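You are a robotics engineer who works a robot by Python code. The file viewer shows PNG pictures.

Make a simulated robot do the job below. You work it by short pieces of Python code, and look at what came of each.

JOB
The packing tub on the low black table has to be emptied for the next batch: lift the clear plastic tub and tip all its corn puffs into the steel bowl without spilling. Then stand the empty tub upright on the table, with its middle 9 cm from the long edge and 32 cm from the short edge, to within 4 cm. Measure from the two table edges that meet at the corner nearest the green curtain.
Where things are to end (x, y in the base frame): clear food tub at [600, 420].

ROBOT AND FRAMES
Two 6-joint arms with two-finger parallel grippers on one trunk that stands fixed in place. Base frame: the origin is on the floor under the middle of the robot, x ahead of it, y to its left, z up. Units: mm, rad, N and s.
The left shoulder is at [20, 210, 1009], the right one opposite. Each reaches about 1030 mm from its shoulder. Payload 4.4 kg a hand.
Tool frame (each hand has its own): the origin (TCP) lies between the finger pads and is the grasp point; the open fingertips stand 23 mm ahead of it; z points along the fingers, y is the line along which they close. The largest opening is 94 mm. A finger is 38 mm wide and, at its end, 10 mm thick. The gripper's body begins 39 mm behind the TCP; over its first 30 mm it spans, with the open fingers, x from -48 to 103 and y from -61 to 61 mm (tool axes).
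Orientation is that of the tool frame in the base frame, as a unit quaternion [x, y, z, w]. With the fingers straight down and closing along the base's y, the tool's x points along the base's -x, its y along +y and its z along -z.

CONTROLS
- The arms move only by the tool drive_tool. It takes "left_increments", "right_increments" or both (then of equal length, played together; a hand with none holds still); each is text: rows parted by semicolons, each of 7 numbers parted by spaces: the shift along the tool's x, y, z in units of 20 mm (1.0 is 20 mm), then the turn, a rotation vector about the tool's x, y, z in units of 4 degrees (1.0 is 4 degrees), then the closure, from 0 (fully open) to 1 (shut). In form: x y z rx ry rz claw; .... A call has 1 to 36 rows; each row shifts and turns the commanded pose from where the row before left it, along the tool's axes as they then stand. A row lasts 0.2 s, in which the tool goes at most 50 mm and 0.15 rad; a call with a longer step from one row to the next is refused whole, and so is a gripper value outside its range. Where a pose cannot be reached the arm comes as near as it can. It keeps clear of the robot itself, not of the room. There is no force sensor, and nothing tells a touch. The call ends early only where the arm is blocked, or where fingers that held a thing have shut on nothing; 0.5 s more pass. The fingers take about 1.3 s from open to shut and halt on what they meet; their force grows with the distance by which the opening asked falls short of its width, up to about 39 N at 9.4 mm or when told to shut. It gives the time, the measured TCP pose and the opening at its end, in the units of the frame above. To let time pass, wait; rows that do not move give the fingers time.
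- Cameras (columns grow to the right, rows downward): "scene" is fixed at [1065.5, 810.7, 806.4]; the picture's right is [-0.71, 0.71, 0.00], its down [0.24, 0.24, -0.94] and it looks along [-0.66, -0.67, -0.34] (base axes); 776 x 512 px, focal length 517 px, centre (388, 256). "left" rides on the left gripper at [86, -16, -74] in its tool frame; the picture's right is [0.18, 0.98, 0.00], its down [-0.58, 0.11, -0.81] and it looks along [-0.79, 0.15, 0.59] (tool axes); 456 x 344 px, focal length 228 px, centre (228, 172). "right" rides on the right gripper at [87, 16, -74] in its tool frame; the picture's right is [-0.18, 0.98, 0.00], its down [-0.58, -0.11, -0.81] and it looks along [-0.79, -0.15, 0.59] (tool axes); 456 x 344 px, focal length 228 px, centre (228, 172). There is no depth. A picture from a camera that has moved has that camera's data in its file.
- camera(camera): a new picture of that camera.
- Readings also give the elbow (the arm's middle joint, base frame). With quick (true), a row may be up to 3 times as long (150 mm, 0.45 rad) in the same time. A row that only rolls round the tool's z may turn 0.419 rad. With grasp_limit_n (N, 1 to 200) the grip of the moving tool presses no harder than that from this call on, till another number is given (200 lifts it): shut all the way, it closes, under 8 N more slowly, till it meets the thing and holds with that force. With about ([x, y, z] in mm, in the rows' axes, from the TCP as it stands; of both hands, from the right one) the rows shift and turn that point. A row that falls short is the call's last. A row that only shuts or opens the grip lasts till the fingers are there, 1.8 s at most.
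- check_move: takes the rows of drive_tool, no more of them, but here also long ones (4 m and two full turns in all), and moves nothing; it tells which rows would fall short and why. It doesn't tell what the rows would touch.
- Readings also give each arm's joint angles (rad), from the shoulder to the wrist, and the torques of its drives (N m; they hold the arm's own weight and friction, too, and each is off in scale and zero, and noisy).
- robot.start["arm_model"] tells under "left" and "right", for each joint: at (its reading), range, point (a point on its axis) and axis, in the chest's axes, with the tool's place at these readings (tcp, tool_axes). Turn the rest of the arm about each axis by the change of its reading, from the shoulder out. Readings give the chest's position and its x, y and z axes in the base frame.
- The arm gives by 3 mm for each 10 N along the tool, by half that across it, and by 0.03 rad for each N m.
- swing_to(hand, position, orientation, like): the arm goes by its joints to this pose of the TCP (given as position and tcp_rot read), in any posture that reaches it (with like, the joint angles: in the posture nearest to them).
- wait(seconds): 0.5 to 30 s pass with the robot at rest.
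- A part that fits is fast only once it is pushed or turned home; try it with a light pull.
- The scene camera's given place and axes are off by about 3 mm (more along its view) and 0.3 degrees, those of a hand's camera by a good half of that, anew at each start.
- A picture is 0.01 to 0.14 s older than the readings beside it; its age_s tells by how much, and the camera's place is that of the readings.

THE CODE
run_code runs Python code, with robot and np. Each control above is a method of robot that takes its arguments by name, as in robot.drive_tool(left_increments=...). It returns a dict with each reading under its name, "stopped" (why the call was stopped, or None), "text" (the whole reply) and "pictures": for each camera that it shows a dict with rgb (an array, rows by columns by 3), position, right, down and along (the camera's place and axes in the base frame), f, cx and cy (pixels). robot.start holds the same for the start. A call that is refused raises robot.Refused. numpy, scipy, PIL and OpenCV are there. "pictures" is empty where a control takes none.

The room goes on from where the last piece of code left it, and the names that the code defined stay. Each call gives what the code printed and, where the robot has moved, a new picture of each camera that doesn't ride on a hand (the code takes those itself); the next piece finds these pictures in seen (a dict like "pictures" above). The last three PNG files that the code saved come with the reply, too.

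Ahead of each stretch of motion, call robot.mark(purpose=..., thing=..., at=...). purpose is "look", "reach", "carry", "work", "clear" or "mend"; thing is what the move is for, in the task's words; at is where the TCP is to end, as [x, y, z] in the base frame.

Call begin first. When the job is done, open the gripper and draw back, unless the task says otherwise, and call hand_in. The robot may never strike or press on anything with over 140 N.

Request:
begin()

```text
The code runs in /workdir/runs/start0.
time: 0.0
left_position: [483.4, 551.0, 716.1]
left_tcp_rot: [-0.2, 0.98, 0.0, 0.001]
left_finger_gap: 94.0
left_joint angles: [0.597, 0.757, 0.0, 1.991, -1.0, 0.344, 0.747]
left_joint torques: [-6.6, -33.89, -1.21, -5.43, 0.01, 0.14, 0.14]
left_elbow: [307.1, 501.5, 1234.1]
right_position: [611.9, -0.3, 775.6]
right_tcp_rot: [-0.199, 0.98, 0.0, 0.0]
right_finger_gap: 94.0
right_joint angles: [-0.38, 1.035, 0.0, 1.799, -0.667, 0.541, 0.595]
right_joint torques: [-10.93, -32.92, 0.32, -6.18, -0.45, 0.03, 0.0]
right_elbow: [411.3, -130.5, 1254.4]
chest position: [0.0, 0.1, 1009.2]
chest axes: [[1.0, 0.0, 0.0], [0.0, 1.0, 0.0], [0.0, 0.0, 1.0]]
at 0 s; pictures: scene
```

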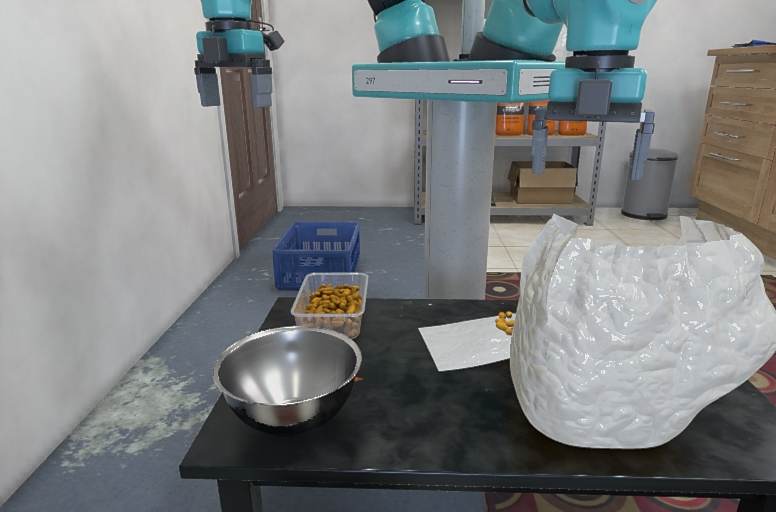

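```python
from PIL import Image
print(robot.start.keys())
print(robot.start["arm_model"])
P={}
for c in ["scene","left","right"]:
    r=robot.camera(camera=c)
    p=r["pictures"][c]; P[c]=p
    print(c,{k:v for k,v in p.items() if k!="rgb"})
    im=Image.fromarray(p["rgb"]); im=im.resize((im.width*2,im.height*2),Image.LANCZOS); im.save(f"{c}0.png")
```

```text
dict_keys(['stopped', 'text', 'time', 'left_position', 'left_tcp_rot', 'left_finger_gap', 'left_joint angles', 'left_joint torques', 'left_elbow', 'right_position', 'right_tcp_rot', 'right_finger_gap', 'right_joint angles', 'right_joint torques', 'right_elbow', 'chest position', 'chest axes', 'pictures', 'arm_model'])
{'left': {'at': [0.5969, 0.75712, 0.0, 1.99177, -0.99972, 0.34313, 0.74648], 'range': [[-2.25147, 2.25147], [-1.46608, 2.05949], [0.0, 0.0], [0.03491, 2.56563], [-2.86234, 2.86234], [-2.00713, 2.00713], [-3.00197, 3.00197]], 'point': [[20.0, 148.4, -167.7], [20.0, 209.6, 0.0], [99.7, 295.5, 77.2], [310.3, 501.8, 225.1], [379.1, 513.6, 121.0], [482.8, 551.2, -116.2], [482.8, 551.1, -186.2]], 'axis': [[0.0, 0.3429, 0.9394], [-0.5621, 0.7769, -0.2836], [0.0, 0.0, 0.0], [-0.5621, 0.7769, -0.2836], [-0.3166, 0.1147, 0.9416], [0.339, 0.9408, -0.0006], [-0.0001, 0.0007, 1.0]], 'slides': [False, False, False, False, False, False, False], 'tcp': [482.8, 551.1, -293.2], 'tool_axes': [[-0.9208, -0.39, 0.0002], [-0.39, 0.9208, -0.0007], [0.0001, -0.0007, -1.0]]}, 'right': {'at': [-0.38118, 1.03585, 0.0, 1.79961, -0.66602, 0.54088, 0.59498], 'range': [[-2.25147, 2.25147], [-1.46608, 2.05949], [0.0, 0.0], [0.03491, 2.56563], [-2.86234, 2.86234], [-2.00713, 2.00713], [-3.00197, 3.00197]], 'point': [[20.0, -148.4, -167.7], [20.0, -209.6, 0.0], [132.0, -192.0, 82.6], [412.8, -131.4, 244.8], [482.3, -70.7, 159.8], [612.0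, -0.2, -56.1], [612.0, -0.2, -126.1]], 'axis': [[0.0, 0.3429, -0.9394], [-0.3721, 0.8719, 0.3183], [0.0, 0.0, 0.0], [-0.3721, 0.8719, 0.3183], [0.2798, 0.4323, -0.8572], [-0.8394, 0.5436, 0.0002], [-0.0001, 0.0001, -1.0]], 'slides': [False, False, False, False, False, False, False], 'tcp': [612.0, -0.2, -233.1], 'tool_axes': [[-0.9207, -0.3904, 0.0001], [-0.3904, 0.9207, 0.0001], [-0.0001, 0.0001, -1.0]]}}
scene {'position': array([1065.5,  810.7,  806.4]), 'right': array([-0.7085,  0.7057,  0.    ]), 'down': array([ 0.2389,  0.2399, -0.941 ]), 'along': array([-0.664 , -0.6667, -0.3385]), 'f': 517.2, 'cx': 388.0, 'cy': 256.0, 'age_s': 0.1}
left {'position': array([409.5, 501.9, 790.1]), 'right': array([-0.5519,  0.834 , -0.0018]), 'down': array([0.4935, 0.3283, 0.8054]), 'along': array([ 0.6723,  0.4436, -0.5927]), 'f': 228.2, 'cx': 228.0, 'cy': 172.0, 'age_s': 0.037}
right {'position': array([525.3, -19.9, 849.9]), 'right': array([-2.146e-01,  9.767e-01,  8.000e-04]), 'down': array([0.5775, 0.1262, 0.8066]), 'along': array([ 0.7877,  0.1736, -0.5911]), 'f': 228.2, 'cx': 228.0, 'cy': 172.0, 'age_s': 0.04}
at 0 s; pictures: scene0.png, left0.png, right0.png
```

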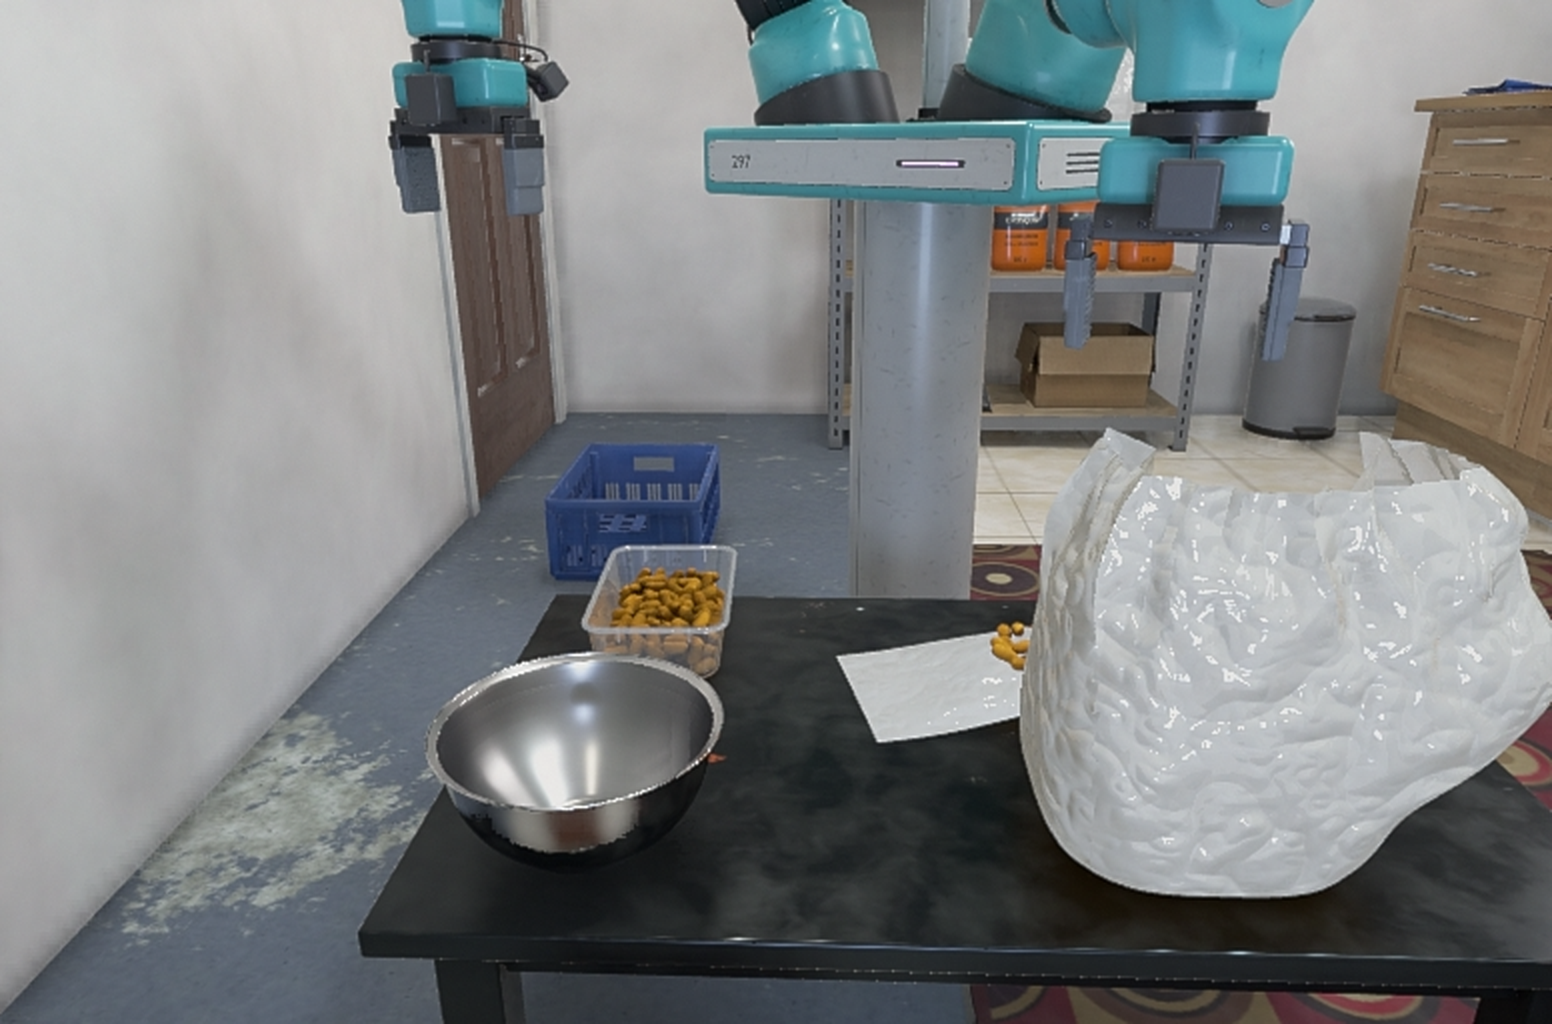

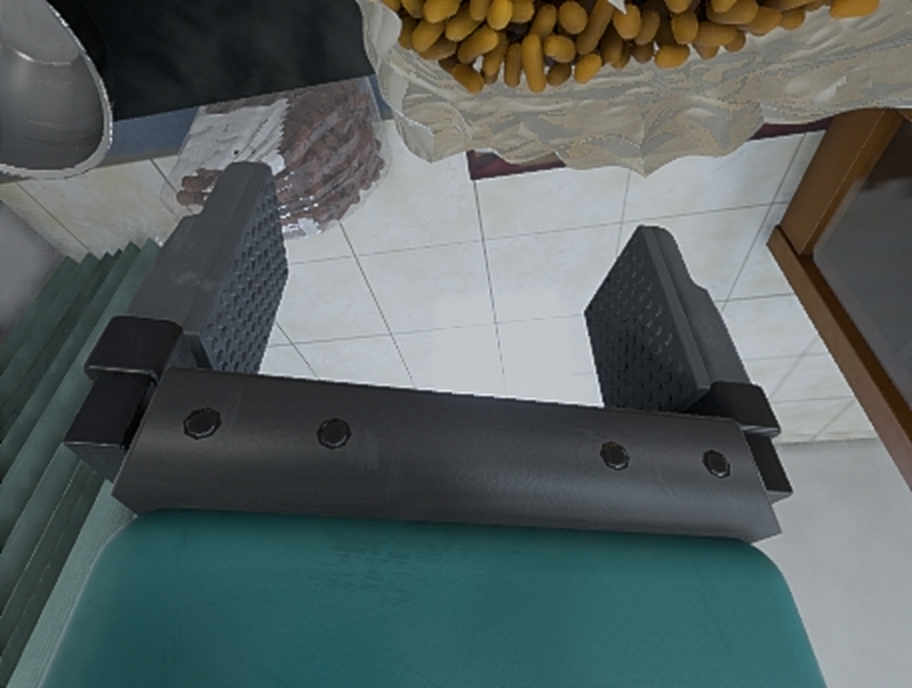

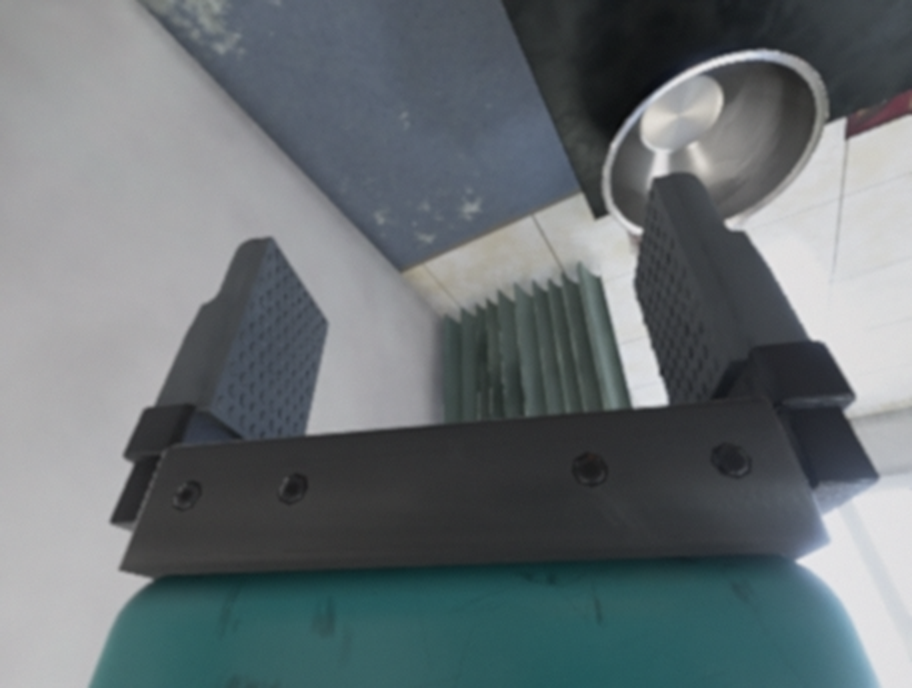

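```python
def ray(p,u,v):
    d=np.array(p["along"])+np.array(p["right"])*(u-p["cx"])/p["f"]+np.array(p["down"])*(v-p["cy"])/p["f"]
    return np.array(p["position"],float),d/np.linalg.norm(d)
def tri(*rs):
    A=np.zeros((3,3));b=np.zeros(3)
    for o,d in rs:
        M=np.eye(3)-np.outer(d,d);A+=M;b+=M@o
    x=np.linalg.solve(A,b)
    return x,[np.linalg.norm(np.cross(x-o,d)) for o,d in rs]
def onz(p,u,v,z):
    o,d=ray(p,u,v);return o+d*(z-o[2])/d[2]
def proj(p,X):
    X=np.atleast_2d(X)-np.array(p["position"]);z=X@p["along"]
    return np.c_[p["cx"]+p["f"]*(X@p["right"])/z,p["cy"]+p["f"]*(X@p["down"])/z]
def crop(p,x0,y0,x1,y1,s,name):
    im=Image.fromarray(p["rgb"]).crop((x0,y0,x1,y1));im=im.resize((im.width*s,im.height*s),Image.BICUBIC);im.save(name);return im
np.set_printoptions(precision=3,suppress=True)
print(tri(ray(P["scene"],180,466.5),ray(P["right"],298,109.5)))
crop(P["scene"],270,255,390,355,10,"a.png")
crop(P["scene"],165,310,385,490,6,"b.png")
crop(P["right"],240,0,456,150,6,"c.png")
```

```text
(array([881.843, 256.813, 337.381]), [np.float64(0.635777628119518), np.float64(0.6357776281194911)])
at 0 s; pictures: a.png, b.png, c.png
```

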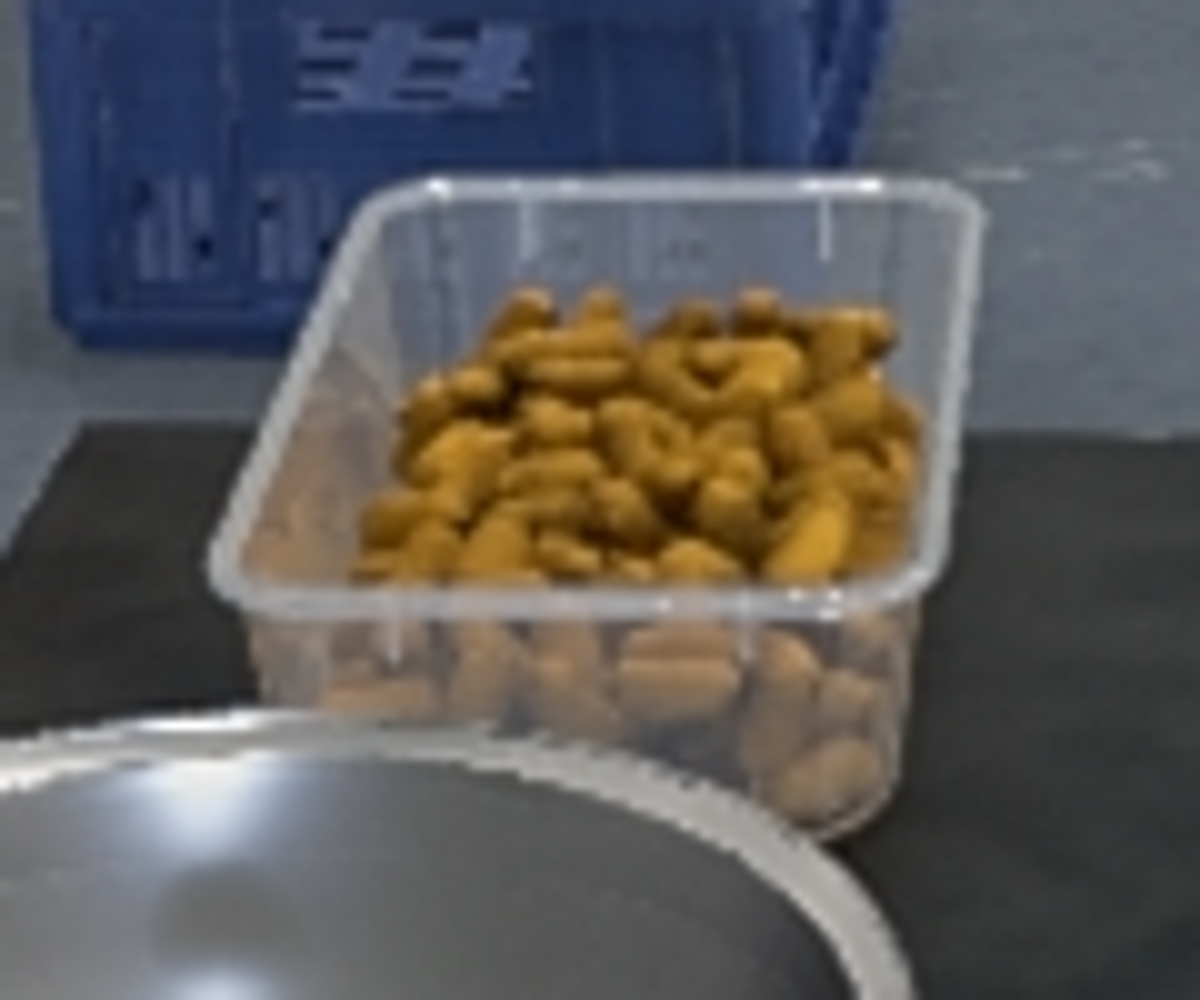

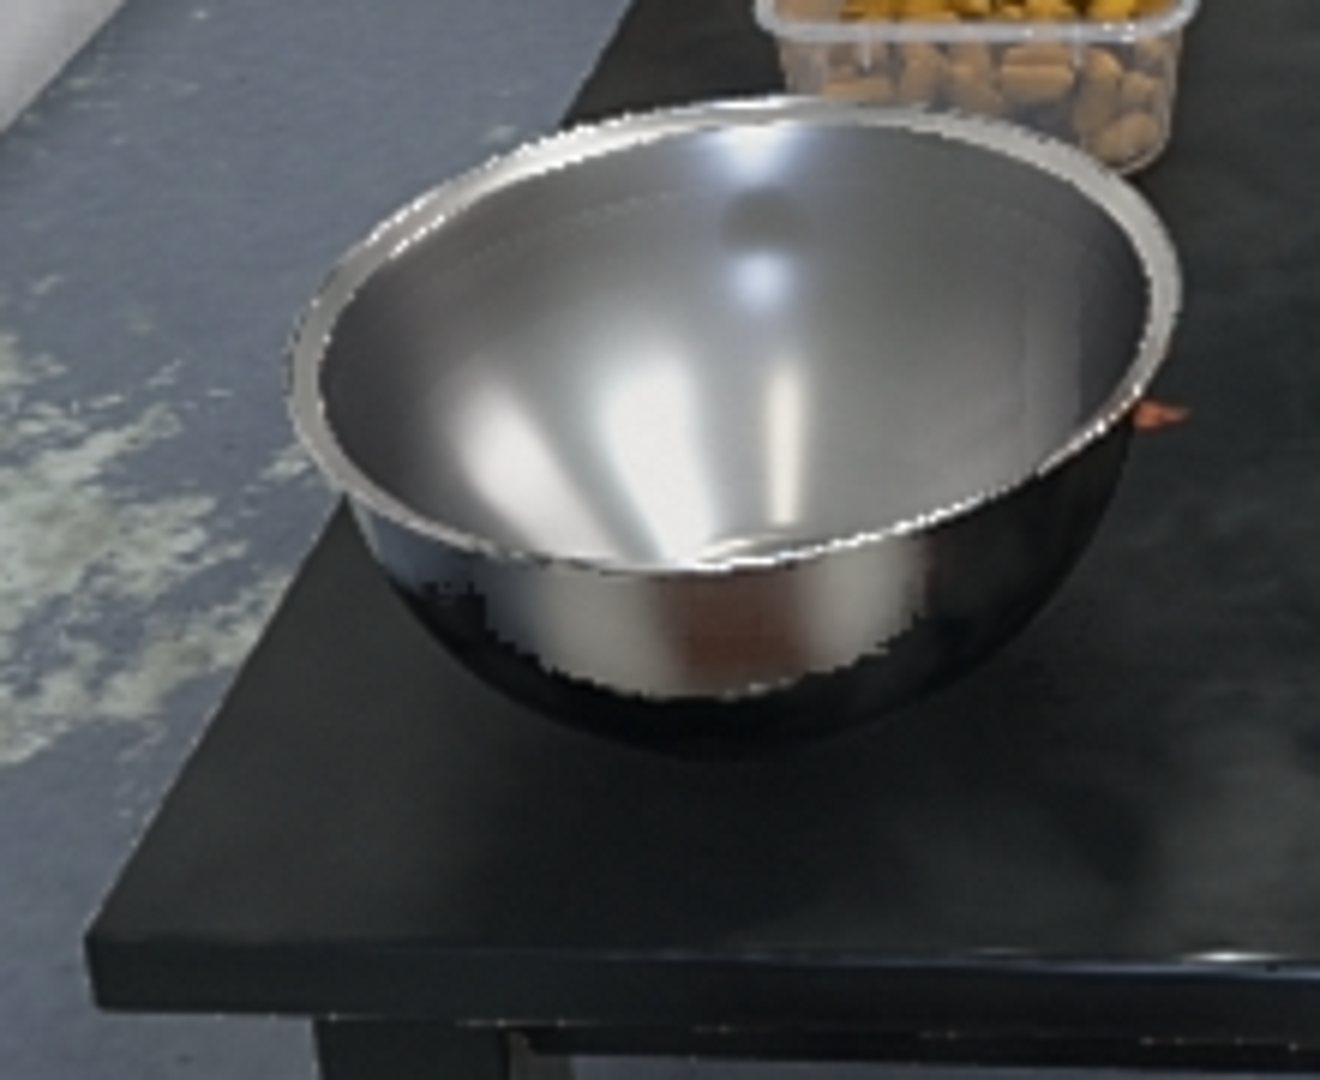

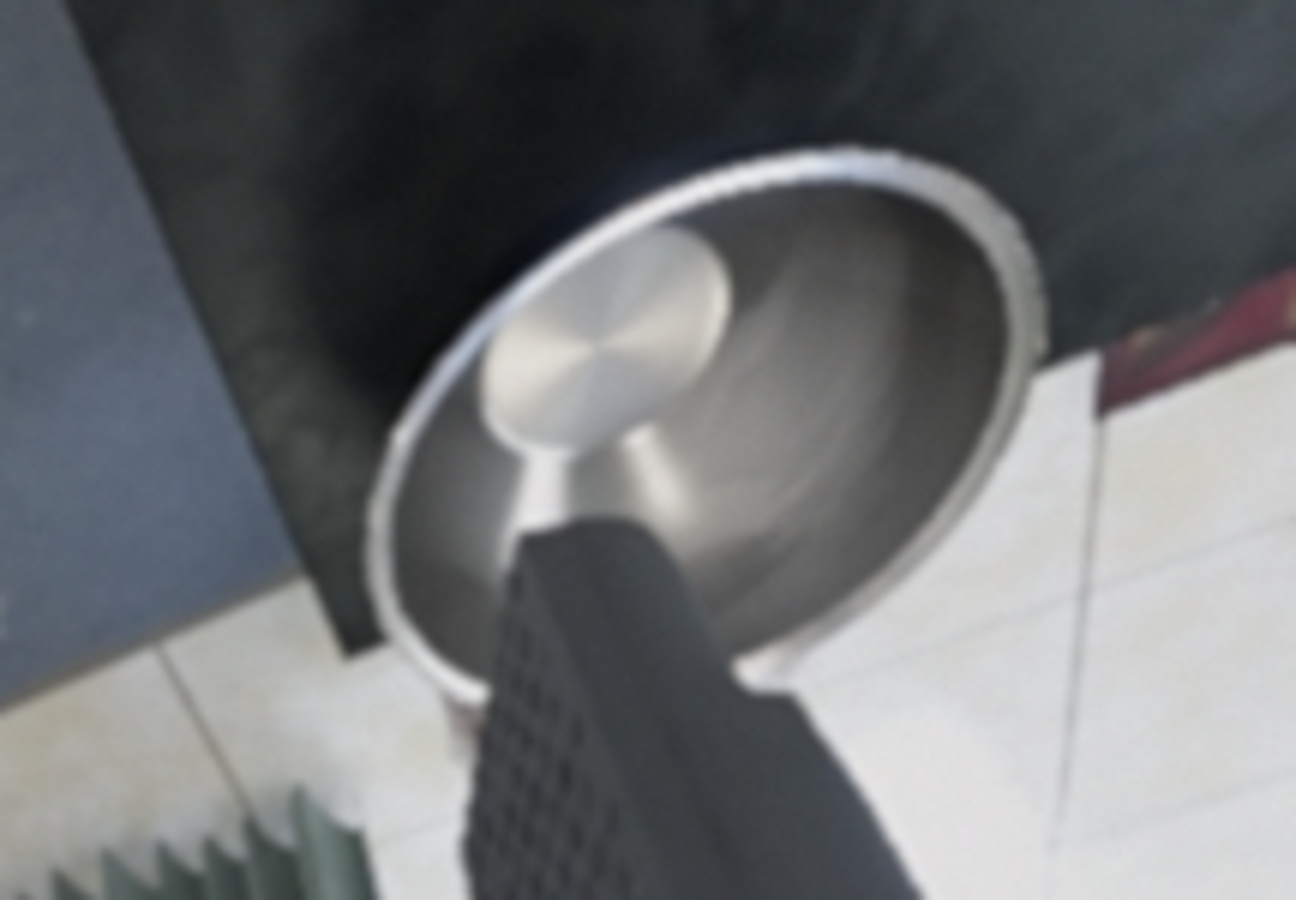

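```python
from scipy.optimize import least_squares
import cv2
S=P["scene"];Rc=P["right"];Lc=P["left"]
zt=337.4
for n,(u,v) in dict(c0=(180,466.3),c1=(278,297.5),far=(510,300.5),near=(776,482),right=(750,380),pap1=(418.5,328),pap2=(439,371),pap3=(510,360),pap4=(496,316),bag1=(560,443),bag2=(650,447),bag3=(511,370),orange=(360,379),tubbot=(353,339),tubbot2=(360,333)).items():
    print(n,onz(S,u,v,zt))
# bowl outer rim
bs=np.array([(288,370),(310,305),(400,210),(560,128),(780,95),(950,107),(1100,165),(1165,235),(1182,290),(1150,385),(1040,472),(900,533),(700,570),(550,565),(400,530),(310,450)])/6+[165,310]
br=np.array([(367,540),(390,440),(480,312),(620,208),(830,146),(960,175),(1030,250),(1047,330),(1010,440),(900,580),(800,660),(400,660)])/6+[240,0]
def res(x):
    out=[]
    for p,pts in ((S,bs),(Rc,br)):
        for u,v in pts: out.append(np.linalg.norm(onz(p,u,v,x[2])[:2]-x[:2])-x[3])
    return out
f=least_squares(res,[720,270,440,115]);print(f.x,np.round(f.fun,1))
bowl=f.x
for z in (400,410,420):
    print(z,[onz(S,270+u/10,255+v/10,z)[:2] for u,v in [(385,178),(990,178),(945,620),(190,612)]])
def top(p,z,name,x0=250,x1=950,y0=-150,y1=950,s=1):
    xs=np.arange(x1,x0,-1/s);ys=np.arange(y1,y0,-1/s)
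    X,Y=np.meshgrid(xs,ys,indexing="ij")
    uv=proj(p,np.c_[X.ravel(),Y.ravel(),np.full(X.size,z)])-0.5
    im=cv2.remap(p["rgb"],uv[:,0].reshape(X.shape).astype(np.float32),uv[:,1].reshape(X.shape).astype(np.float32),cv2.INTER_CUBIC)
    for x in range(int(np.ceil(x0/100)*100),x1,100):
        r=int((x1-x)*s);cv2.line(im,(0,r),(im.shape[1],r),(0,255,0),1);cv2.putText(im,str(x),(2,r-2),0,0.45,(255,255,0),1)
    for y in range(int(np.ceil(y0/100)*100),y1,100):
        c=int((y1-y)*s);cv2.line(im,(c,0),(c,im.shape[0]),(0,255,0),1);cv2.putText(im,str(y),(c+2,12),0,0.45,(255,255,0),1)
    Image.fromarray(im).save(name)
top(S,zt,"a.png",x0=0);top(Lc,zt,"b.png",x0=0)
```

```text
c0 [882.142 255.955 337.4  ]
c1 [505.716 -92.783 337.4  ]
far [159.207 274.468 337.4  ]
near [382.901 790.393 337.4  ]
right [148.78  714.883 337.4  ]
pap1 [393.689 219.64  337.4  ]
pap2 [482.608 345.093 337.4  ]
pap3 [369.547 408.997 337.4  ]
pap4 [243.892 295.768 337.4  ]
bag1 [503.553 572.117 337.4  ]
bag2 [426.489 659.872 337.4  ]
bag3 [395.533 427.542 337.4  ]
orange [591.044 270.331 337.4  ]
tubbot [511.991 163.066 337.4  ]
tubbot2 [487.253 154.927 337.4  ]
[726.507 280.068 434.426 100.869] [-1.6 -2.3 -1.6  2.  -0.3 -1.  -2.4 -3.  -2.1 -1.1 -1.8 -1.   0.   0.3
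  1.8 -0.7 -0.8  0.8  1.5  1.5  1.7  1.1  1.2  2.3  0.7  0.4  3.8  0.3]
400 [array([462.798, -34.309]), array([371.537,  56.592]), array([519.728, 204.496]), array([611.436, 108.745])]
410 [array([477.628, -13.516]), array([388.613,  75.148]), array([533.158, 219.412]), array([622.609, 126.017])]
420 [array([492.459,   7.276]), array([405.689,  93.703]), array([546.587, 234.329]), array([633.781, 143.29 ])]
at 0 s; pictures: a.png, b.png
```

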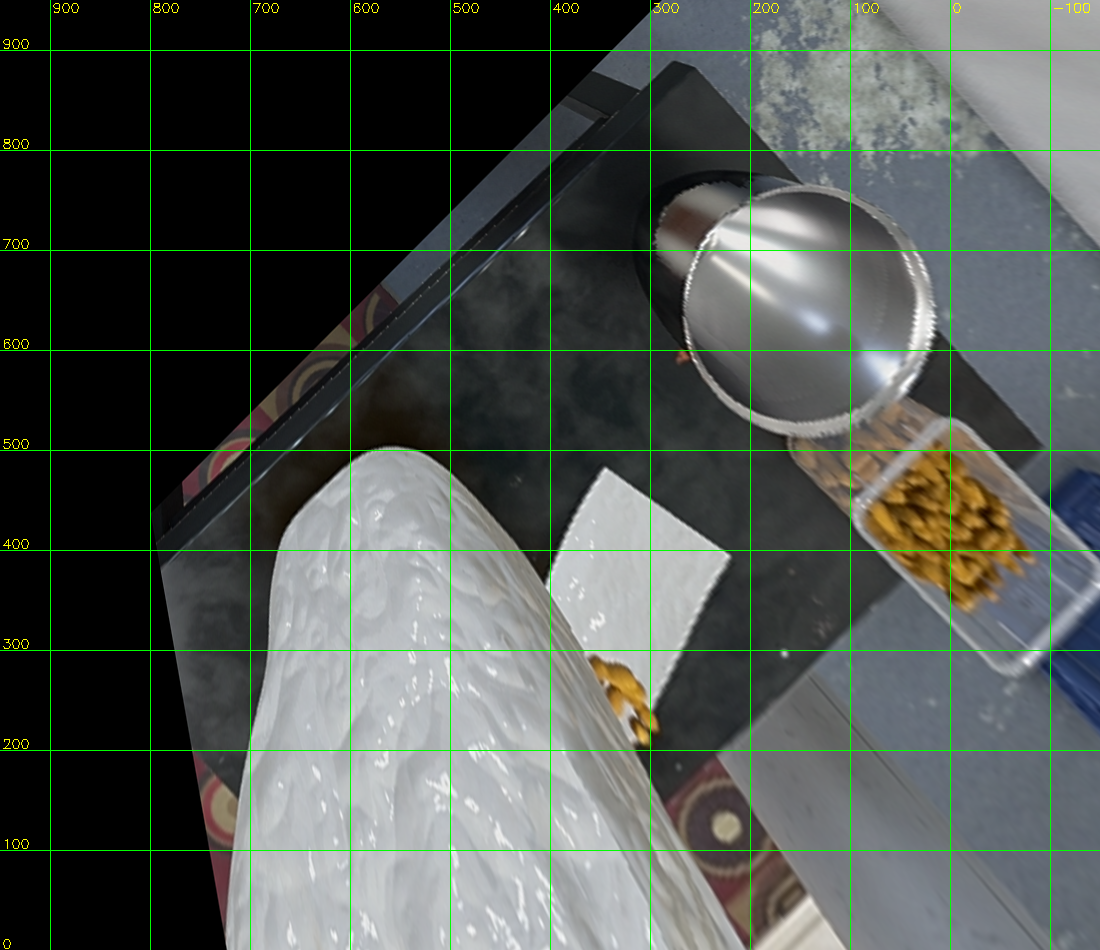

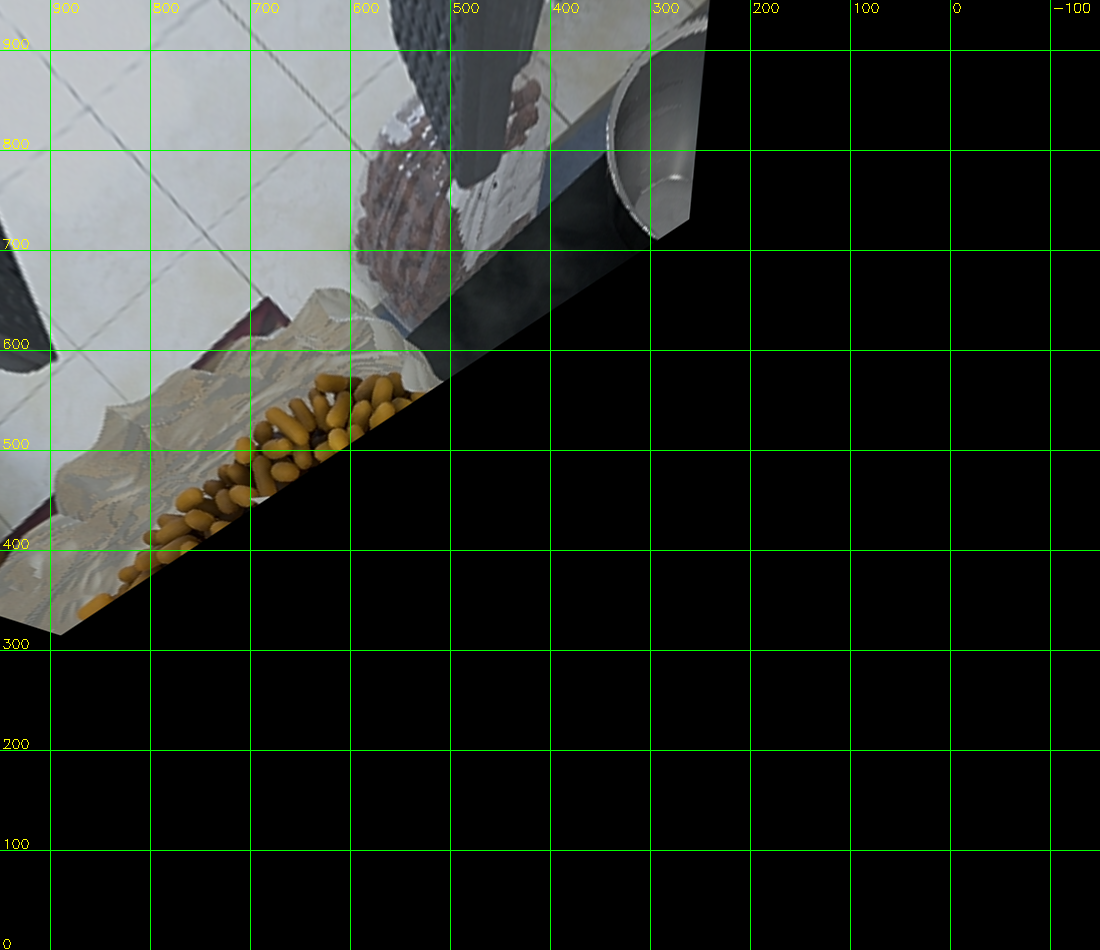

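```python
from scipy.spatial.transform import Rotation as Rot, Slerp
AM=robot.start["arm_model"]["left"];CH=np.array(robot.start["chest position"])
def fk(q,full=False):
    R=np.eye(3);t=np.zeros(3);pts=[]
    for i in range(7):
        a=np.array(AM["axis"][i]);p=np.array(AM["point"][i]);pts.append(R@p+t+CH)
        if np.linalg.norm(a)<.5: continue
        Ri=Rot.from_rotvec(a/np.linalg.norm(a)*(q[i]-AM["at"][i])).as_matrix()
        t=t+R@(p-Ri@p);R=R@Ri
    T=R@np.array(AM["tcp"])+t+CH;A=R@np.array(AM["tool_axes"]).T
    return (T,A,pts) if full else (T,A)
idx=[0,1,3,4,5,6];rng=np.array(AM["range"])[idx]
def ik(p,R,q0):
    def r(x):
        q=np.zeros(7);q[idx]=x;T,A=fk(q)
        return np.r_[T-p,200*Rot.from_matrix(A@R.T).as_rotvec()]
    f=least_squares(r,np.clip(np.array(q0)[idx],rng[:,0]+1e-4,rng[:,1]-1e-4),bounds=(rng[:,0],rng[:,1]))
    q=np.zeros(7);q[idx]=f.x;return q,np.linalg.norm(f.fun)
def Rz(d):return Rot.from_euler("z",d,degrees=True).as_matrix()
def Ry(d):return Rot.from_euler("y",d,degrees=True).as_matrix()
def Rx(d):return Rot.from_euler("x",d,degrees=True).as_matrix()
DOWN=np.diag([-1.,1,-1])
# tub frame: origin rim centre, x to far end, y to left wall, z up. pour over the -x end
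def grip(lean,roll): return Rx(-roll)@Ry(lean)@DOWN
Rg=grip(28,5);print(Rg)
pg=np.array([40,61,-4.])
q=np.array(robot.start["left_joint angles"])
Rt=Rz(44.7);ct=np.array([488,80,398.])
q,e=ik(ct+Rt@pg,Rt@Rg,q);print("grasp",q,e)
qg=q.copy()
for yaw in (70,80,90):
    q=qg.copy()
    for th,off,z in [(0,30,510),(30,40,490),(60,40,460),(90,30,455),(110,20,455),(125,10,460),(135,10,470)]:
        Rt=Rz(yaw)@Ry(-th);lip=np.r_[bowl[:2],z]+Rz(yaw)@[off,0,0]
        c=lip+Rt@[105,0,0]
        q,e=ik(c+Rt@pg,Rt@Rg,q);T,A,pts=fk(q,True)
        print(yaw,th,q,round(e,1),T.round(),"wrist",pts[5].round(),"cam",(T+A@[95,-16,-74]).round())
Rt=Rz(44.7);q,e=ik(np.array([598,421,398])+Rt@pg,Rt@Rg,qg);print("place",q,e)
crop(S,180,0,300,120,8,"a.png");crop(S,510,0,680,190,6,"b.png")
```

```text
[[-0.883  0.    -0.469]
 [ 0.041  0.996 -0.077]
 [ 0.468 -0.087 -0.88 ]]
grasp [ 0.295  1.567  0.     1.764 -1.406  0.035  1.92 ] 20.144743961699604
70 0 [0.456 1.73  0.    0.183 0.078 1.303 0.739] 20.8 [716. 459. 512.] wrist [722. 536. 672.] cam [701. 406. 621.]
70 30 [ 0.356  1.793  0.     0.035 -0.317  1.272  0.918] 45.0 [757. 469. 547.] wrist [766. 478. 724.] cam [739. 379. 627.]
70 60 [ 0.223  1.913  0.     0.035 -0.935  1.248  1.385] 105.1 [783. 422. 555.] wrist [798. 334. 708.] cam [772. 302. 573.]
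70 90 [ 0.117  2.059  0.     0.066 -1.556  1.467  1.924] 131.2 [775. 335. 572.] wrist [782. 173. 644.] cam [775. 228. 514.]
70 110 [ 0.151  1.546  0.     1.596 -2.152  1.749  2.967] 0.0 [660. 277. 593.] wrist [588. 117. 617.] cam [636. 192. 509.]
70 125 [ 0.119  1.686  0.     1.475 -2.15   2.007  2.953] 2.3 [646. 235. 581.] wrist [573.  75. 562.] cam [630. 173. 478.]
70 135 [ 0.091  1.728  0.     1.41  -2.13   2.007  2.918] 36.8 [651. 217. 572.] wrist [579.  56. 550.] cam [635. 156. 468.]
80 0 [ 0.678  1.359  0.     1.292 -2.292 -0.41   3.002] 78.4 [673. 451. 507.] wrist [613. 525. 656.] cam [638. 394. 609.]
80 30 [ 0.383  1.287  0.     1.294 -0.764  0.454  1.632] 0.0 [696. 456. 559.] wrist [681. 452. 735.] cam [685. 358. 631.]
80 60 [ 0.328  1.263  0.     1.595 -1.881  0.781  2.739] 0.0 [687. 405. 584.] wrist [657. 315. 733.] cam [672. 285. 596.]
80 90 [ 0.169  1.405  0.     1.622 -1.954  1.378  2.944] 0.0 [672. 324. 600.] wrist [632. 173. 683.] cam [659. 214. 551.]
80 110 [ 0.086  1.578  0.     1.498 -1.923  1.747  2.962] 0.0 [662. 265. 593.] wrist [618.  95. 617.] cam [653. 178. 509.]
80 125 [ 0.052  1.731  0.     1.333 -1.937  2.003  2.916] 0.0 [654. 222. 581.] wrist [611.  52. 560.] cam [650. 159. 477.]
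80 135 [ 0.03   1.776  0.     1.263 -1.943  2.007  2.868] 33.3 [660. 203. 572.] wrist [614.  34. 549.] cam [653. 142. 467.]
90 0 [ 0.671  1.317  0.     1.432 -2.111 -0.316  3.002] 58.6 [649. 444. 506.] wrist [590. 514. 658.] cam [632. 387. 612.]
90 30 [ 0.405  1.236  0.     1.467 -1.011  0.378  2.05 ] 0.0 [666. 448. 559.] wrist [652. 442. 735.] cam [672. 350. 631.]
90 60 [ 0.301  1.261  0.     1.627 -1.764  0.835  2.843] 0.0 [666. 396. 584.] wrist [652. 303. 733.] cam [672. 275. 596.]
90 90 [ 0.119  1.43   0.     1.557 -1.744  1.402  2.957] 0.0 [666. 314. 600.] wrist [652. 158. 683.] cam [672. 203. 551.]
90 110 [ 0.035  1.62   0.     1.366 -1.716  1.759  2.927] 0.0 [666. 254. 593.] wrist [652.  80. 617.] cam [672. 167. 509.]
90 125 [ 0.005  1.791  0.     1.142 -1.763  2.007  2.832] 0.6 [666. 210. 581.] wrist [652.  35. 560.] cam [672. 147. 477.]
90 135 [-0.009  1.84   0.     1.067 -1.806  2.007  2.767] 34.5 [673. 192. 572.] wrist [653.  18. 549.] cam [675. 131. 467.]
place [ 0.582  1.786  0.     0.393 -0.11   1.236  0.278] 2.531517495304075e-11
at 0 s; pictures: a.png, b.png
```

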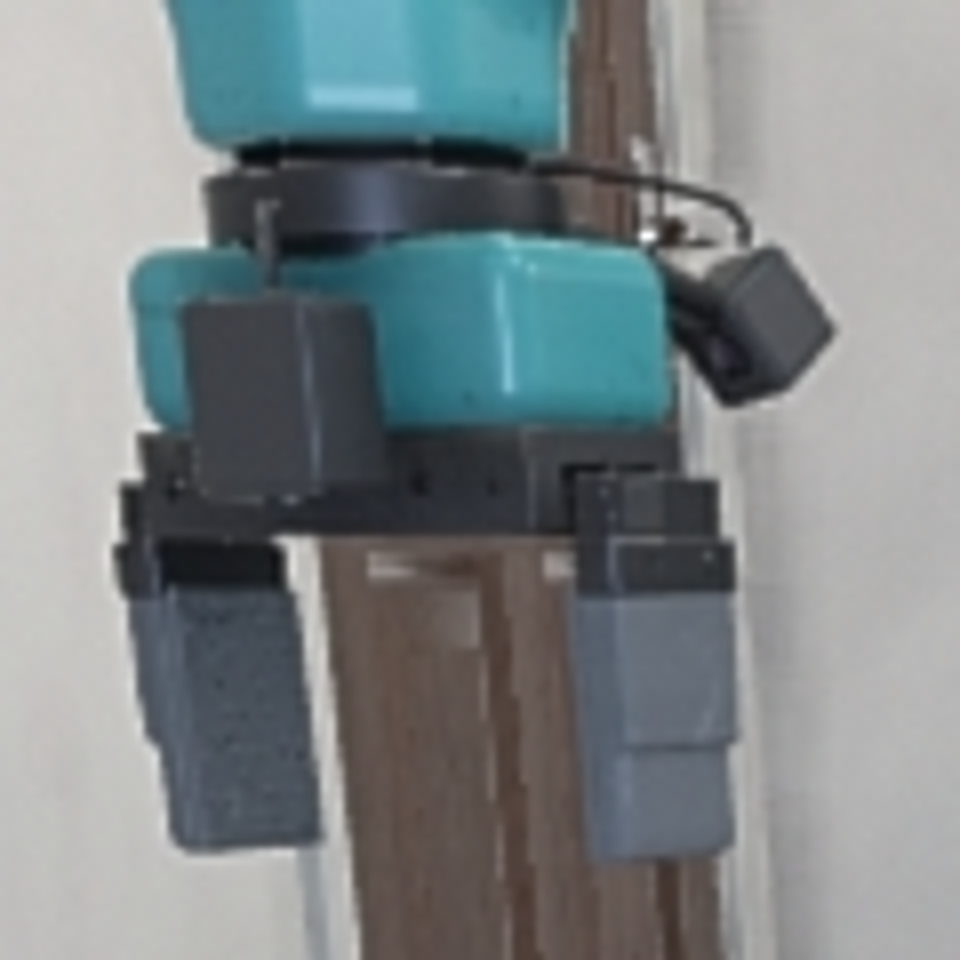

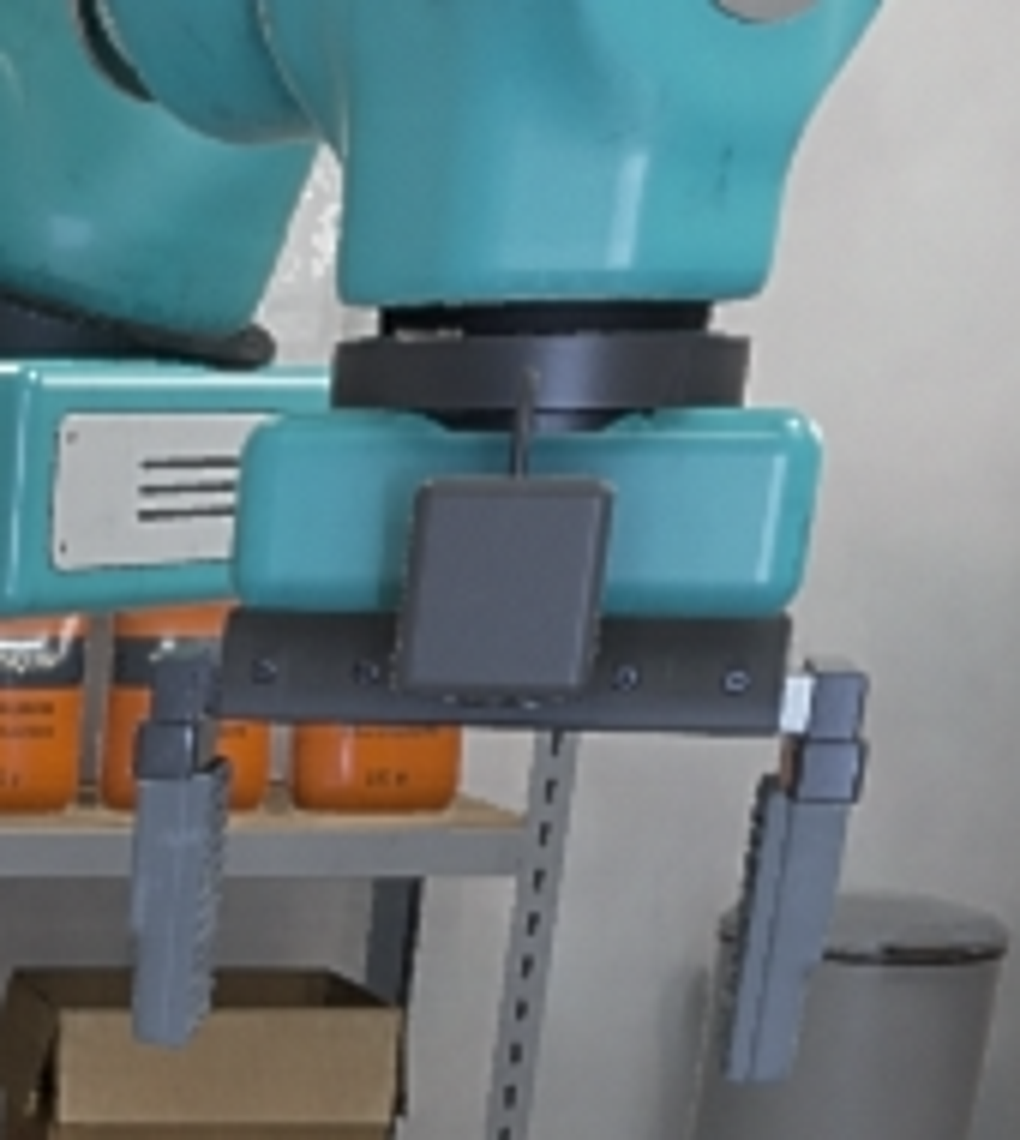

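```python
def ikall(p,R):
    w=p-177*R[:,2]
    def r(x):
        q=np.array([x[0],x[1],0,x[2],0,0,0]);return fk(q,True)[2][5]-w
    f=least_squares(r,[np.arctan2(w[1]-210,w[0])+.2,1.1,1.8]);e=np.linalg.norm(f.fun)
    q=np.array([f.x[0],f.x[1],0,f.x[2],0,0,0]);A0=fk(q)[1]
    a,b,c=Rot.from_matrix(A0.T@R).as_euler(EU)
    out=[]
    for (a_,b_,c_) in ((a,b,c),(a+np.pi,-b,c+np.pi)):
        qq=q.copy();qq[4:]=(np.array([a_,b_,c_])*SG+np.pi)%(2*np.pi)-np.pi;out.append(qq)
    out.sort(key=lambda q:-q[5])
    return out,e,A0[:,2]
q0=np.array([0,1,0,1.5,0,0,0.]);A0=fk(q0)[1];ax=[]
for j in (4,5,6):
    q=q0.copy();q[j]=.5;ax.append(Rot.from_matrix(A0.T@fk(q)[1]).as_rotvec()/.5)
print(ax)
EU="".join("XYZ"[np.argmax(abs(a))] for a in ax);SG=np.array([np.sign(a[np.argmax(abs(a))]) for a in ax]);print(EU,SG)
for lean,roll in ((25,5),(32,5),(32,0)):
    Rg=grip(lean,roll);print("lean",lean,roll)
    Rt=Rz(44.7)
    for n,c in (("pre",[488,80,500]),("grasp",[488,80,398]),("place",[598,421,398])):
        o,e,fa=ikall(np.array(c)+Rt@pg,Rt@Rg);print(n,o[0],round(e,1),fa)
    for yaw in (80,95,110):
        for th,off,z in [(0,15,510),(30,15,480),(60,12,450),(90,10,450),(110,10,455),(130,0,460)]:
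            Rt=Rz(yaw)@Ry(-th);lip=np.r_[bowl[:2],z]+Rz(yaw)@[off,0,0]
            c=lip+Rt@[105,0,0]
            o,e,fa=ikall(c+Rt@pg,Rt@Rg);print(yaw,th,o[0],round(e,1),fa)
```

```text
[array([-0., -0., -1.]), array([-0.,  1., -0.]), array([ 0., -0., -1.])]
ZYZ [-1.  1. -1.]
lean 25 5
pre [ 0.109  1.398  0.     1.747 -0.018  0.245  0.714] 0.0 [-0.003 -0.343 -0.939]
grasp [ 0.176  1.606  0.     1.508 -0.077  0.276  0.705] 0.0 [ 0.028 -0.338 -0.941]
place [ 0.578  1.719  0.     0.529 -0.128  1.118  0.296] 0.0 [ 0.653  0.186 -0.734]
80 0 [0.461 1.527 0.    0.702 0.106 0.954 0.852] 0.0 [ 0.709  0.121 -0.695]
80 30 [ 0.323  1.313  0.     1.197 -0.779  0.532  1.678] 0.0 [ 0.559 -0.101 -0.823]
80 60 [ 0.149  1.324  0.     1.41  -1.622  0.865  2.579] 0.0 [ 0.393 -0.259 -0.882]
80 90 [-0.018  1.468  0.     1.408 -1.758  1.42   2.79 ] 0.0 [ 0.263 -0.335 -0.905]
80 110 [-0.085  1.632  0.     1.27  -1.801  1.772  2.781] 0.0 [ 0.237 -0.352 -0.905]
80 130 [-0.117  1.849  0.     1.003 -1.93   2.089  2.65 ] 0.0 [ 0.283 -0.36  -0.889]
95 0 [0.479 1.382 0.    1.102 0.22  0.603 0.961] 0.0 [ 0.542 -0.007 -0.84 ]
95 30 [ 0.315  1.267  0.     1.362 -0.961  0.487  2.148] 0.0 [ 0.467 -0.156 -0.871]
95 60 [ 0.12   1.335  0.     1.407 -1.442  0.958  2.707] 0.0 [ 0.386 -0.272 -0.881]
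95 90 [-0.048  1.519  0.     1.251 -1.495  1.508  2.769] 0.0 [ 0.363 -0.336 -0.869]
95 110 [-0.11   1.711  0.     1.008 -1.573  1.857  2.676] 0.0 [ 0.407 -0.355 -0.841]
95 130 [-0.137  2.023  0.     0.5   -1.855  2.135  2.339] 0.0 [ 0.575 -0.354 -0.738]
110 0 [0.477 1.306 0.    1.378 0.459 0.308 0.956] 0.0 [ 0.392 -0.117 -0.912]
110 30 [ 0.292  1.24   0.     1.494 -1.119  0.473  2.611] 0.0 [ 0.379 -0.208 -0.902]
110 60 [ 0.092  1.352  0.     1.382 -1.252  1.036  2.827] 0.0 [ 0.395 -0.28  -0.875]
110 90 [-0.06   1.583  0.     1.051 -1.263  1.628  2.747] 0.0 [ 0.485 -0.327 -0.811]
110 110 [-0.11   1.854  0.     0.597 -1.432  2.008  2.498] 0.0 [ 0.633 -0.33  -0.7  ]
110 130 [-0.135  2.108  0.     0.198 -1.801  2.268  2.134] 48.0 [ 0.735 -0.324 -0.596]
lean 32 5
pre [0.135 1.414 0.    1.684 0.171 0.393 0.51 ] 0.0 [ 0.043 -0.337 -0.94 ]
grasp [0.2   1.624 0.    1.436 0.103 0.431 0.513] 0.0 [ 0.08  -0.327 -0.942]
place [ 0.584  1.862  0.     0.198 -0.088  1.422  0.259] 9.9 [ 0.737  0.296 -0.608]
80 0 [0.482 1.604 0.    0.526 0.199 1.137 0.798] 0.0 [ 0.751  0.187 -0.633]
80 30 [ 0.347  1.321  0.     1.145 -0.5    0.563  1.404] 0.0 [ 0.588 -0.068 -0.806]
80 60 [ 0.168  1.299  0.     1.405 -1.514  0.758  2.472] 0.0 [ 0.418 -0.244 -0.875]
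80 90 [-0.013  1.426  0.     1.439 -1.716  1.302  2.77 ] 0.0 [ 0.273 -0.333 -0.902]
80 110 [-0.093  1.586  0.     1.32  -1.75   1.66   2.791] 0.0 [ 0.233 -0.354 -0.906]
80 130 [-0.136  1.801  0.     1.073 -1.84   1.992  2.699] 0.0 [ 0.262 -0.365 -0.894]
95 0 [0.506 1.41  0.    1.035 0.361 0.721 0.83 ] 0.0 [ 0.561  0.029 -0.827]
95 30 [ 0.344  1.262  0.     1.34  -0.679  0.443  1.86 ] 0.0 [ 0.484 -0.131 -0.865]
95 60 [ 0.141  1.304  0.     1.423 -1.378  0.843  2.643] 0.0 [ 0.399 -0.261 -0.879]
95 90 [-0.043  1.473  0.     1.297 -1.454  1.392  2.764] 0.0 [ 0.363 -0.334 -0.87 ]
95 110 [-0.116  1.66   0.     1.073 -1.509  1.749  2.702] 0.0 [ 0.395 -0.358 -0.846]
95 130 [-0.154  1.946  0.     0.631 -1.714  2.066  2.447] 0.0 [ 0.528 -0.367 -0.766]
110 0 [0.509 1.322 0.    1.345 0.693 0.414 0.71 ] 0.0 [ 0.4   -0.096 -0.912]
110 30 [ 0.324  1.227  0.     1.497 -0.937  0.368  2.412] 0.0 [ 0.384 -0.192 -0.903]
110 60 [ 0.113  1.316  0.     1.419 -1.221  0.913  2.798] 0.0 [ 0.394 -0.273 -0.878]
110 90 [-0.056  1.531  0.     1.117 -1.22   1.509  2.759] 0.0 [ 0.473 -0.327 -0.818]
110 110 [-0.116  1.781  0.     0.714 -1.334  1.903  2.572] 0.0 [ 0.599 -0.339 -0.725]
110 130 [-0.148  2.089  0.     0.198 -1.679  2.207  2.188] 39.6 [ 0.746 -0.33  -0.578]
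lean 32 0
pre [0.116 1.422 0.    1.659 0.035 0.452 0.699] 0.0 [ 0.061 -0.336 -0.94 ]
grasp [ 0.18   1.632  0.     1.41  -0.02   0.491  0.688] 0.0 [ 0.098 -0.325 -0.941]
place [ 0.568  1.864  0.     0.198 -0.154  1.443  0.33 ] 12.5 [ 0.744  0.284 -0.605]
80 0 [0.472 1.689 0.    0.327 0.141 1.303 0.891] 0.0 [ 0.804  0.238 -0.545]
80 30 [ 0.337  1.342  0.     1.089 -0.495  0.67   1.445] 0.0 [ 0.615 -0.057 -0.786]
80 60 [ 0.16   1.315  0.     1.356 -1.394  0.812  2.416] 0.0 [ 0.447 -0.238 -0.862]
80 90 [-0.017  1.439  0.     1.39  -1.632  1.327  2.762] 0.0 [ 0.307 -0.331 -0.892]
80 110 [-0.095  1.599  0.     1.268 -1.682  1.68   2.806] 0.0 [ 0.27  -0.354 -0.895]
80 130 [-0.137  1.819  0.     1.01  -1.785  2.012  2.727] 0.0 [ 0.305 -0.366 -0.879]
95 0 [0.498 1.433 0.    0.97  0.281 0.817 0.95 ] 0.0 [ 0.591  0.049 -0.805]
95 30 [ 0.338  1.279  0.     1.287 -0.597  0.545  1.829] 0.0 [ 0.514 -0.118 -0.85 ]
95 60 [ 0.139  1.319  0.     1.372 -1.262  0.89   2.588] 0.0 [ 0.432 -0.252 -0.866]
95 90 [-0.041  1.488  0.     1.242 -1.38   1.425  2.758] 0.0 [ 0.4   -0.33  -0.855]
95 110 [-0.113  1.679  0.     1.007 -1.453  1.783  2.715] 0.0 [ 0.437 -0.355 -0.826]
95 130 [-0.15   1.998  0.     0.492 -1.701  2.099  2.426] 0.0 [ 0.6   -0.358 -0.716]
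110 0 [0.505 1.334 0.    1.294 0.533 0.498 0.913] 0.0 [ 0.43  -0.076 -0.9  ]
110 30 [ 0.323  1.239  0.     1.449 -0.744  0.446  2.27 ] 0.0 [ 0.416 -0.177 -0.892]
110 60 [ 0.116  1.328  0.     1.369 -1.112  0.953  2.749] 0.0 [ 0.428 -0.263 -0.865]
110 90 [-0.05   1.549  0.     1.056 -1.155  1.55   2.761] 0.0 [ 0.511 -0.318 -0.798]
110 110 [-0.109  1.819  0.     0.606 -1.299  1.956  2.569] 0.0 [ 0.653 -0.326 -0.684]
110 130 [-0.142  2.08   0.     0.198 -1.633  2.26   2.258] 49.1 [ 0.753 -0.324 -0.574]
at 0 s; pictures: none, as the robot has not moved
```

```python
def pose(r):return np.array(r["left_position"],float),Rot.from_quat(r["left_tcp_rot"]).as_matrix()
def rows(start,poses,claws):
    p,R=start;out=[]
    if np.isscalar(claws):claws=[claws]*len(poses)
    for (p2,R2),c in zip(poses,claws):
        s=R.T@(p2-p)/20;w=np.degrees(Rot.from_matrix(R.T@R2).as_rotvec())/4
        out.append(" ".join(f"{v:.4f}" for v in np.r_[s,w,c]));p,R=p2,R2
    return "; ".join(out)
def sl(Ra,Rb,t):return Ra@Rot.from_rotvec(t*Rot.from_matrix(Ra.T@Rb).as_rotvec()).as_matrix()
def ease(t):return .5-.5*np.cos(np.pi*np.clip(t,0,1))
def bez(Pts,t):
    Q=np.array(Pts,float)
    while len(Q)>1:Q=Q[:-1]*(1-t)+Q[1:]*t
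    return Q[0]
def bezarc(Pts,s):
    ts=np.linspace(0,1,200);X=np.array([bez(Pts,t) for t in ts]);L=np.r_[0,np.cumsum(np.linalg.norm(np.diff(X,axis=0),axis=1))]
    return bez(Pts,np.interp(s*L[-1],L,ts))
cur=pose(robot.start)
Rg=grip(28,4);pg=np.array([28,62,-4.])
def hand(c,Rt):return np.array(c)+Rt@pg,Rt@Rg
Rt=Rz(44.7)
seq=[hand([488,80,510],Rt),hand([488,80,398],Rt),hand([488,80,520],Rt)]
yaw=78
for th,off,z in [(0,15,520),(30,15,480),(60,12,450),(90,10,450),(110,10,455),(120,5,460),(126,0,460),(130,0,460)]:
    R_=Rz(yaw)@Ry(-th);lip=np.r_[bowl[:2],z]+Rz(yaw)@[off,0,0];seq.append(hand(lip+R_@[105,0,0],R_))
print(robot.check_move(left_increments=rows(cur,seq,.7))["text"])
print(robot.check_move(left_increments=rows(cur,seq[:5]+[hand([598,421,500],Rt),hand([598,421,396],Rt)],.7))["text"])
```

```text
left hand would fall short: row 11 (row 11: joint 5 at its end (1 is at the shoulder); short by 9.0 mm and 0.087 rad; no clear posture reaches the last pose from here; it does with the tool turned by [0.0, 0.052, -0.262] rad about the base axes)
every row is in reach
at 0 s; pictures: scene
```

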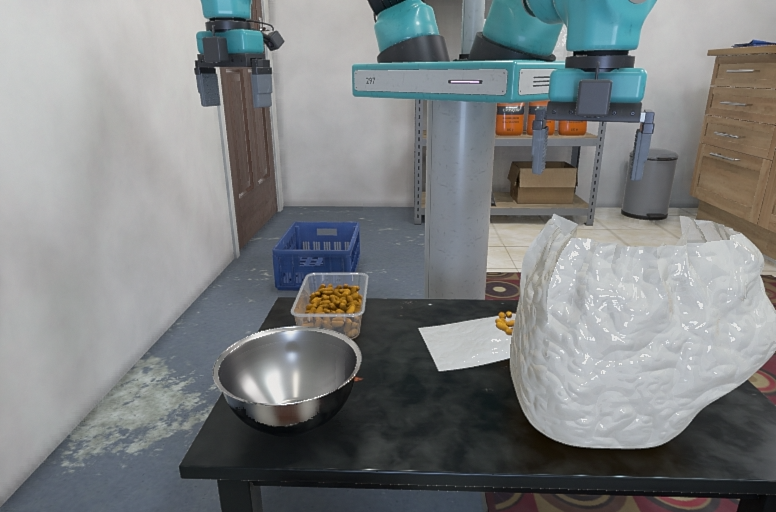

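```python
p1,R1=hand([488,80,510],Rz(44.7))
Pts=[cur[0],[475,270,730],[p1[0],p1[1],670],p1]
N=18;poses=[];cl=[]
for i in range(1,N+1):
    s=ease(i/N);poses.append((bezarc(Pts,s),sl(cur[1],R1,s)));cl.append(.68*min(1,i/12))
txt=rows(cur,poses,cl)
print(robot.check_move(left_increments=txt)["text"])
robot.mark(purpose="reach",thing="clear plastic tub",at=[float(v) for v in hand([488,80,398],Rz(44.7))[0]])
r=robot.drive_tool(left_increments=txt);print(r["text"],p1);cmd=poses[-1];cur=pose(r)
L1=robot.camera(camera="left")["pictures"]["left"];crop(L1,0,0,456,344,3,"a.png")
```

```text
every row is in reach
time: 4.0
left_position: [462.2, 143.2, 507.1]
left_tcp_rot: [-0.361, 0.9, -0.125, -0.212]
left_finger_gap: 29.7
left_joint angles: [0.098, 1.388, 0.0, 1.752, 0.075, 0.302, 0.642]
left_joint torques: [-9.6, -34.58, -0.9, -0.99, 0.44, 0.48, 0.16]
left_elbow: [485.4, 267.4, 1035.1]
right_position: [611.9, -0.3, 775.6]
right_tcp_rot: [-0.199, 0.98, 0.0, 0.0]
right_finger_gap: 94.0
right_joint angles: [-0.38, 1.035, 0.0, 1.799, -0.667, 0.541, 0.595]
right_joint torques: [-10.77, -32.95, -0.33, -6.01, -0.47, 0.07, 0.03]
right_elbow: [411.3, -130.5, 1254.4]
left joints allow a turn about the tool's z of: [3.665, -2.269]
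chest position: [0.0, 0.1, 1009.2]
chest axes: [[1.0, 0.0, 0.0], [0.0, 1.0, 0.0], [0.0, 0.0, 1.0]] [464.292 143.765 506.   ]
at 4 s; pictures: scene, a.png
```

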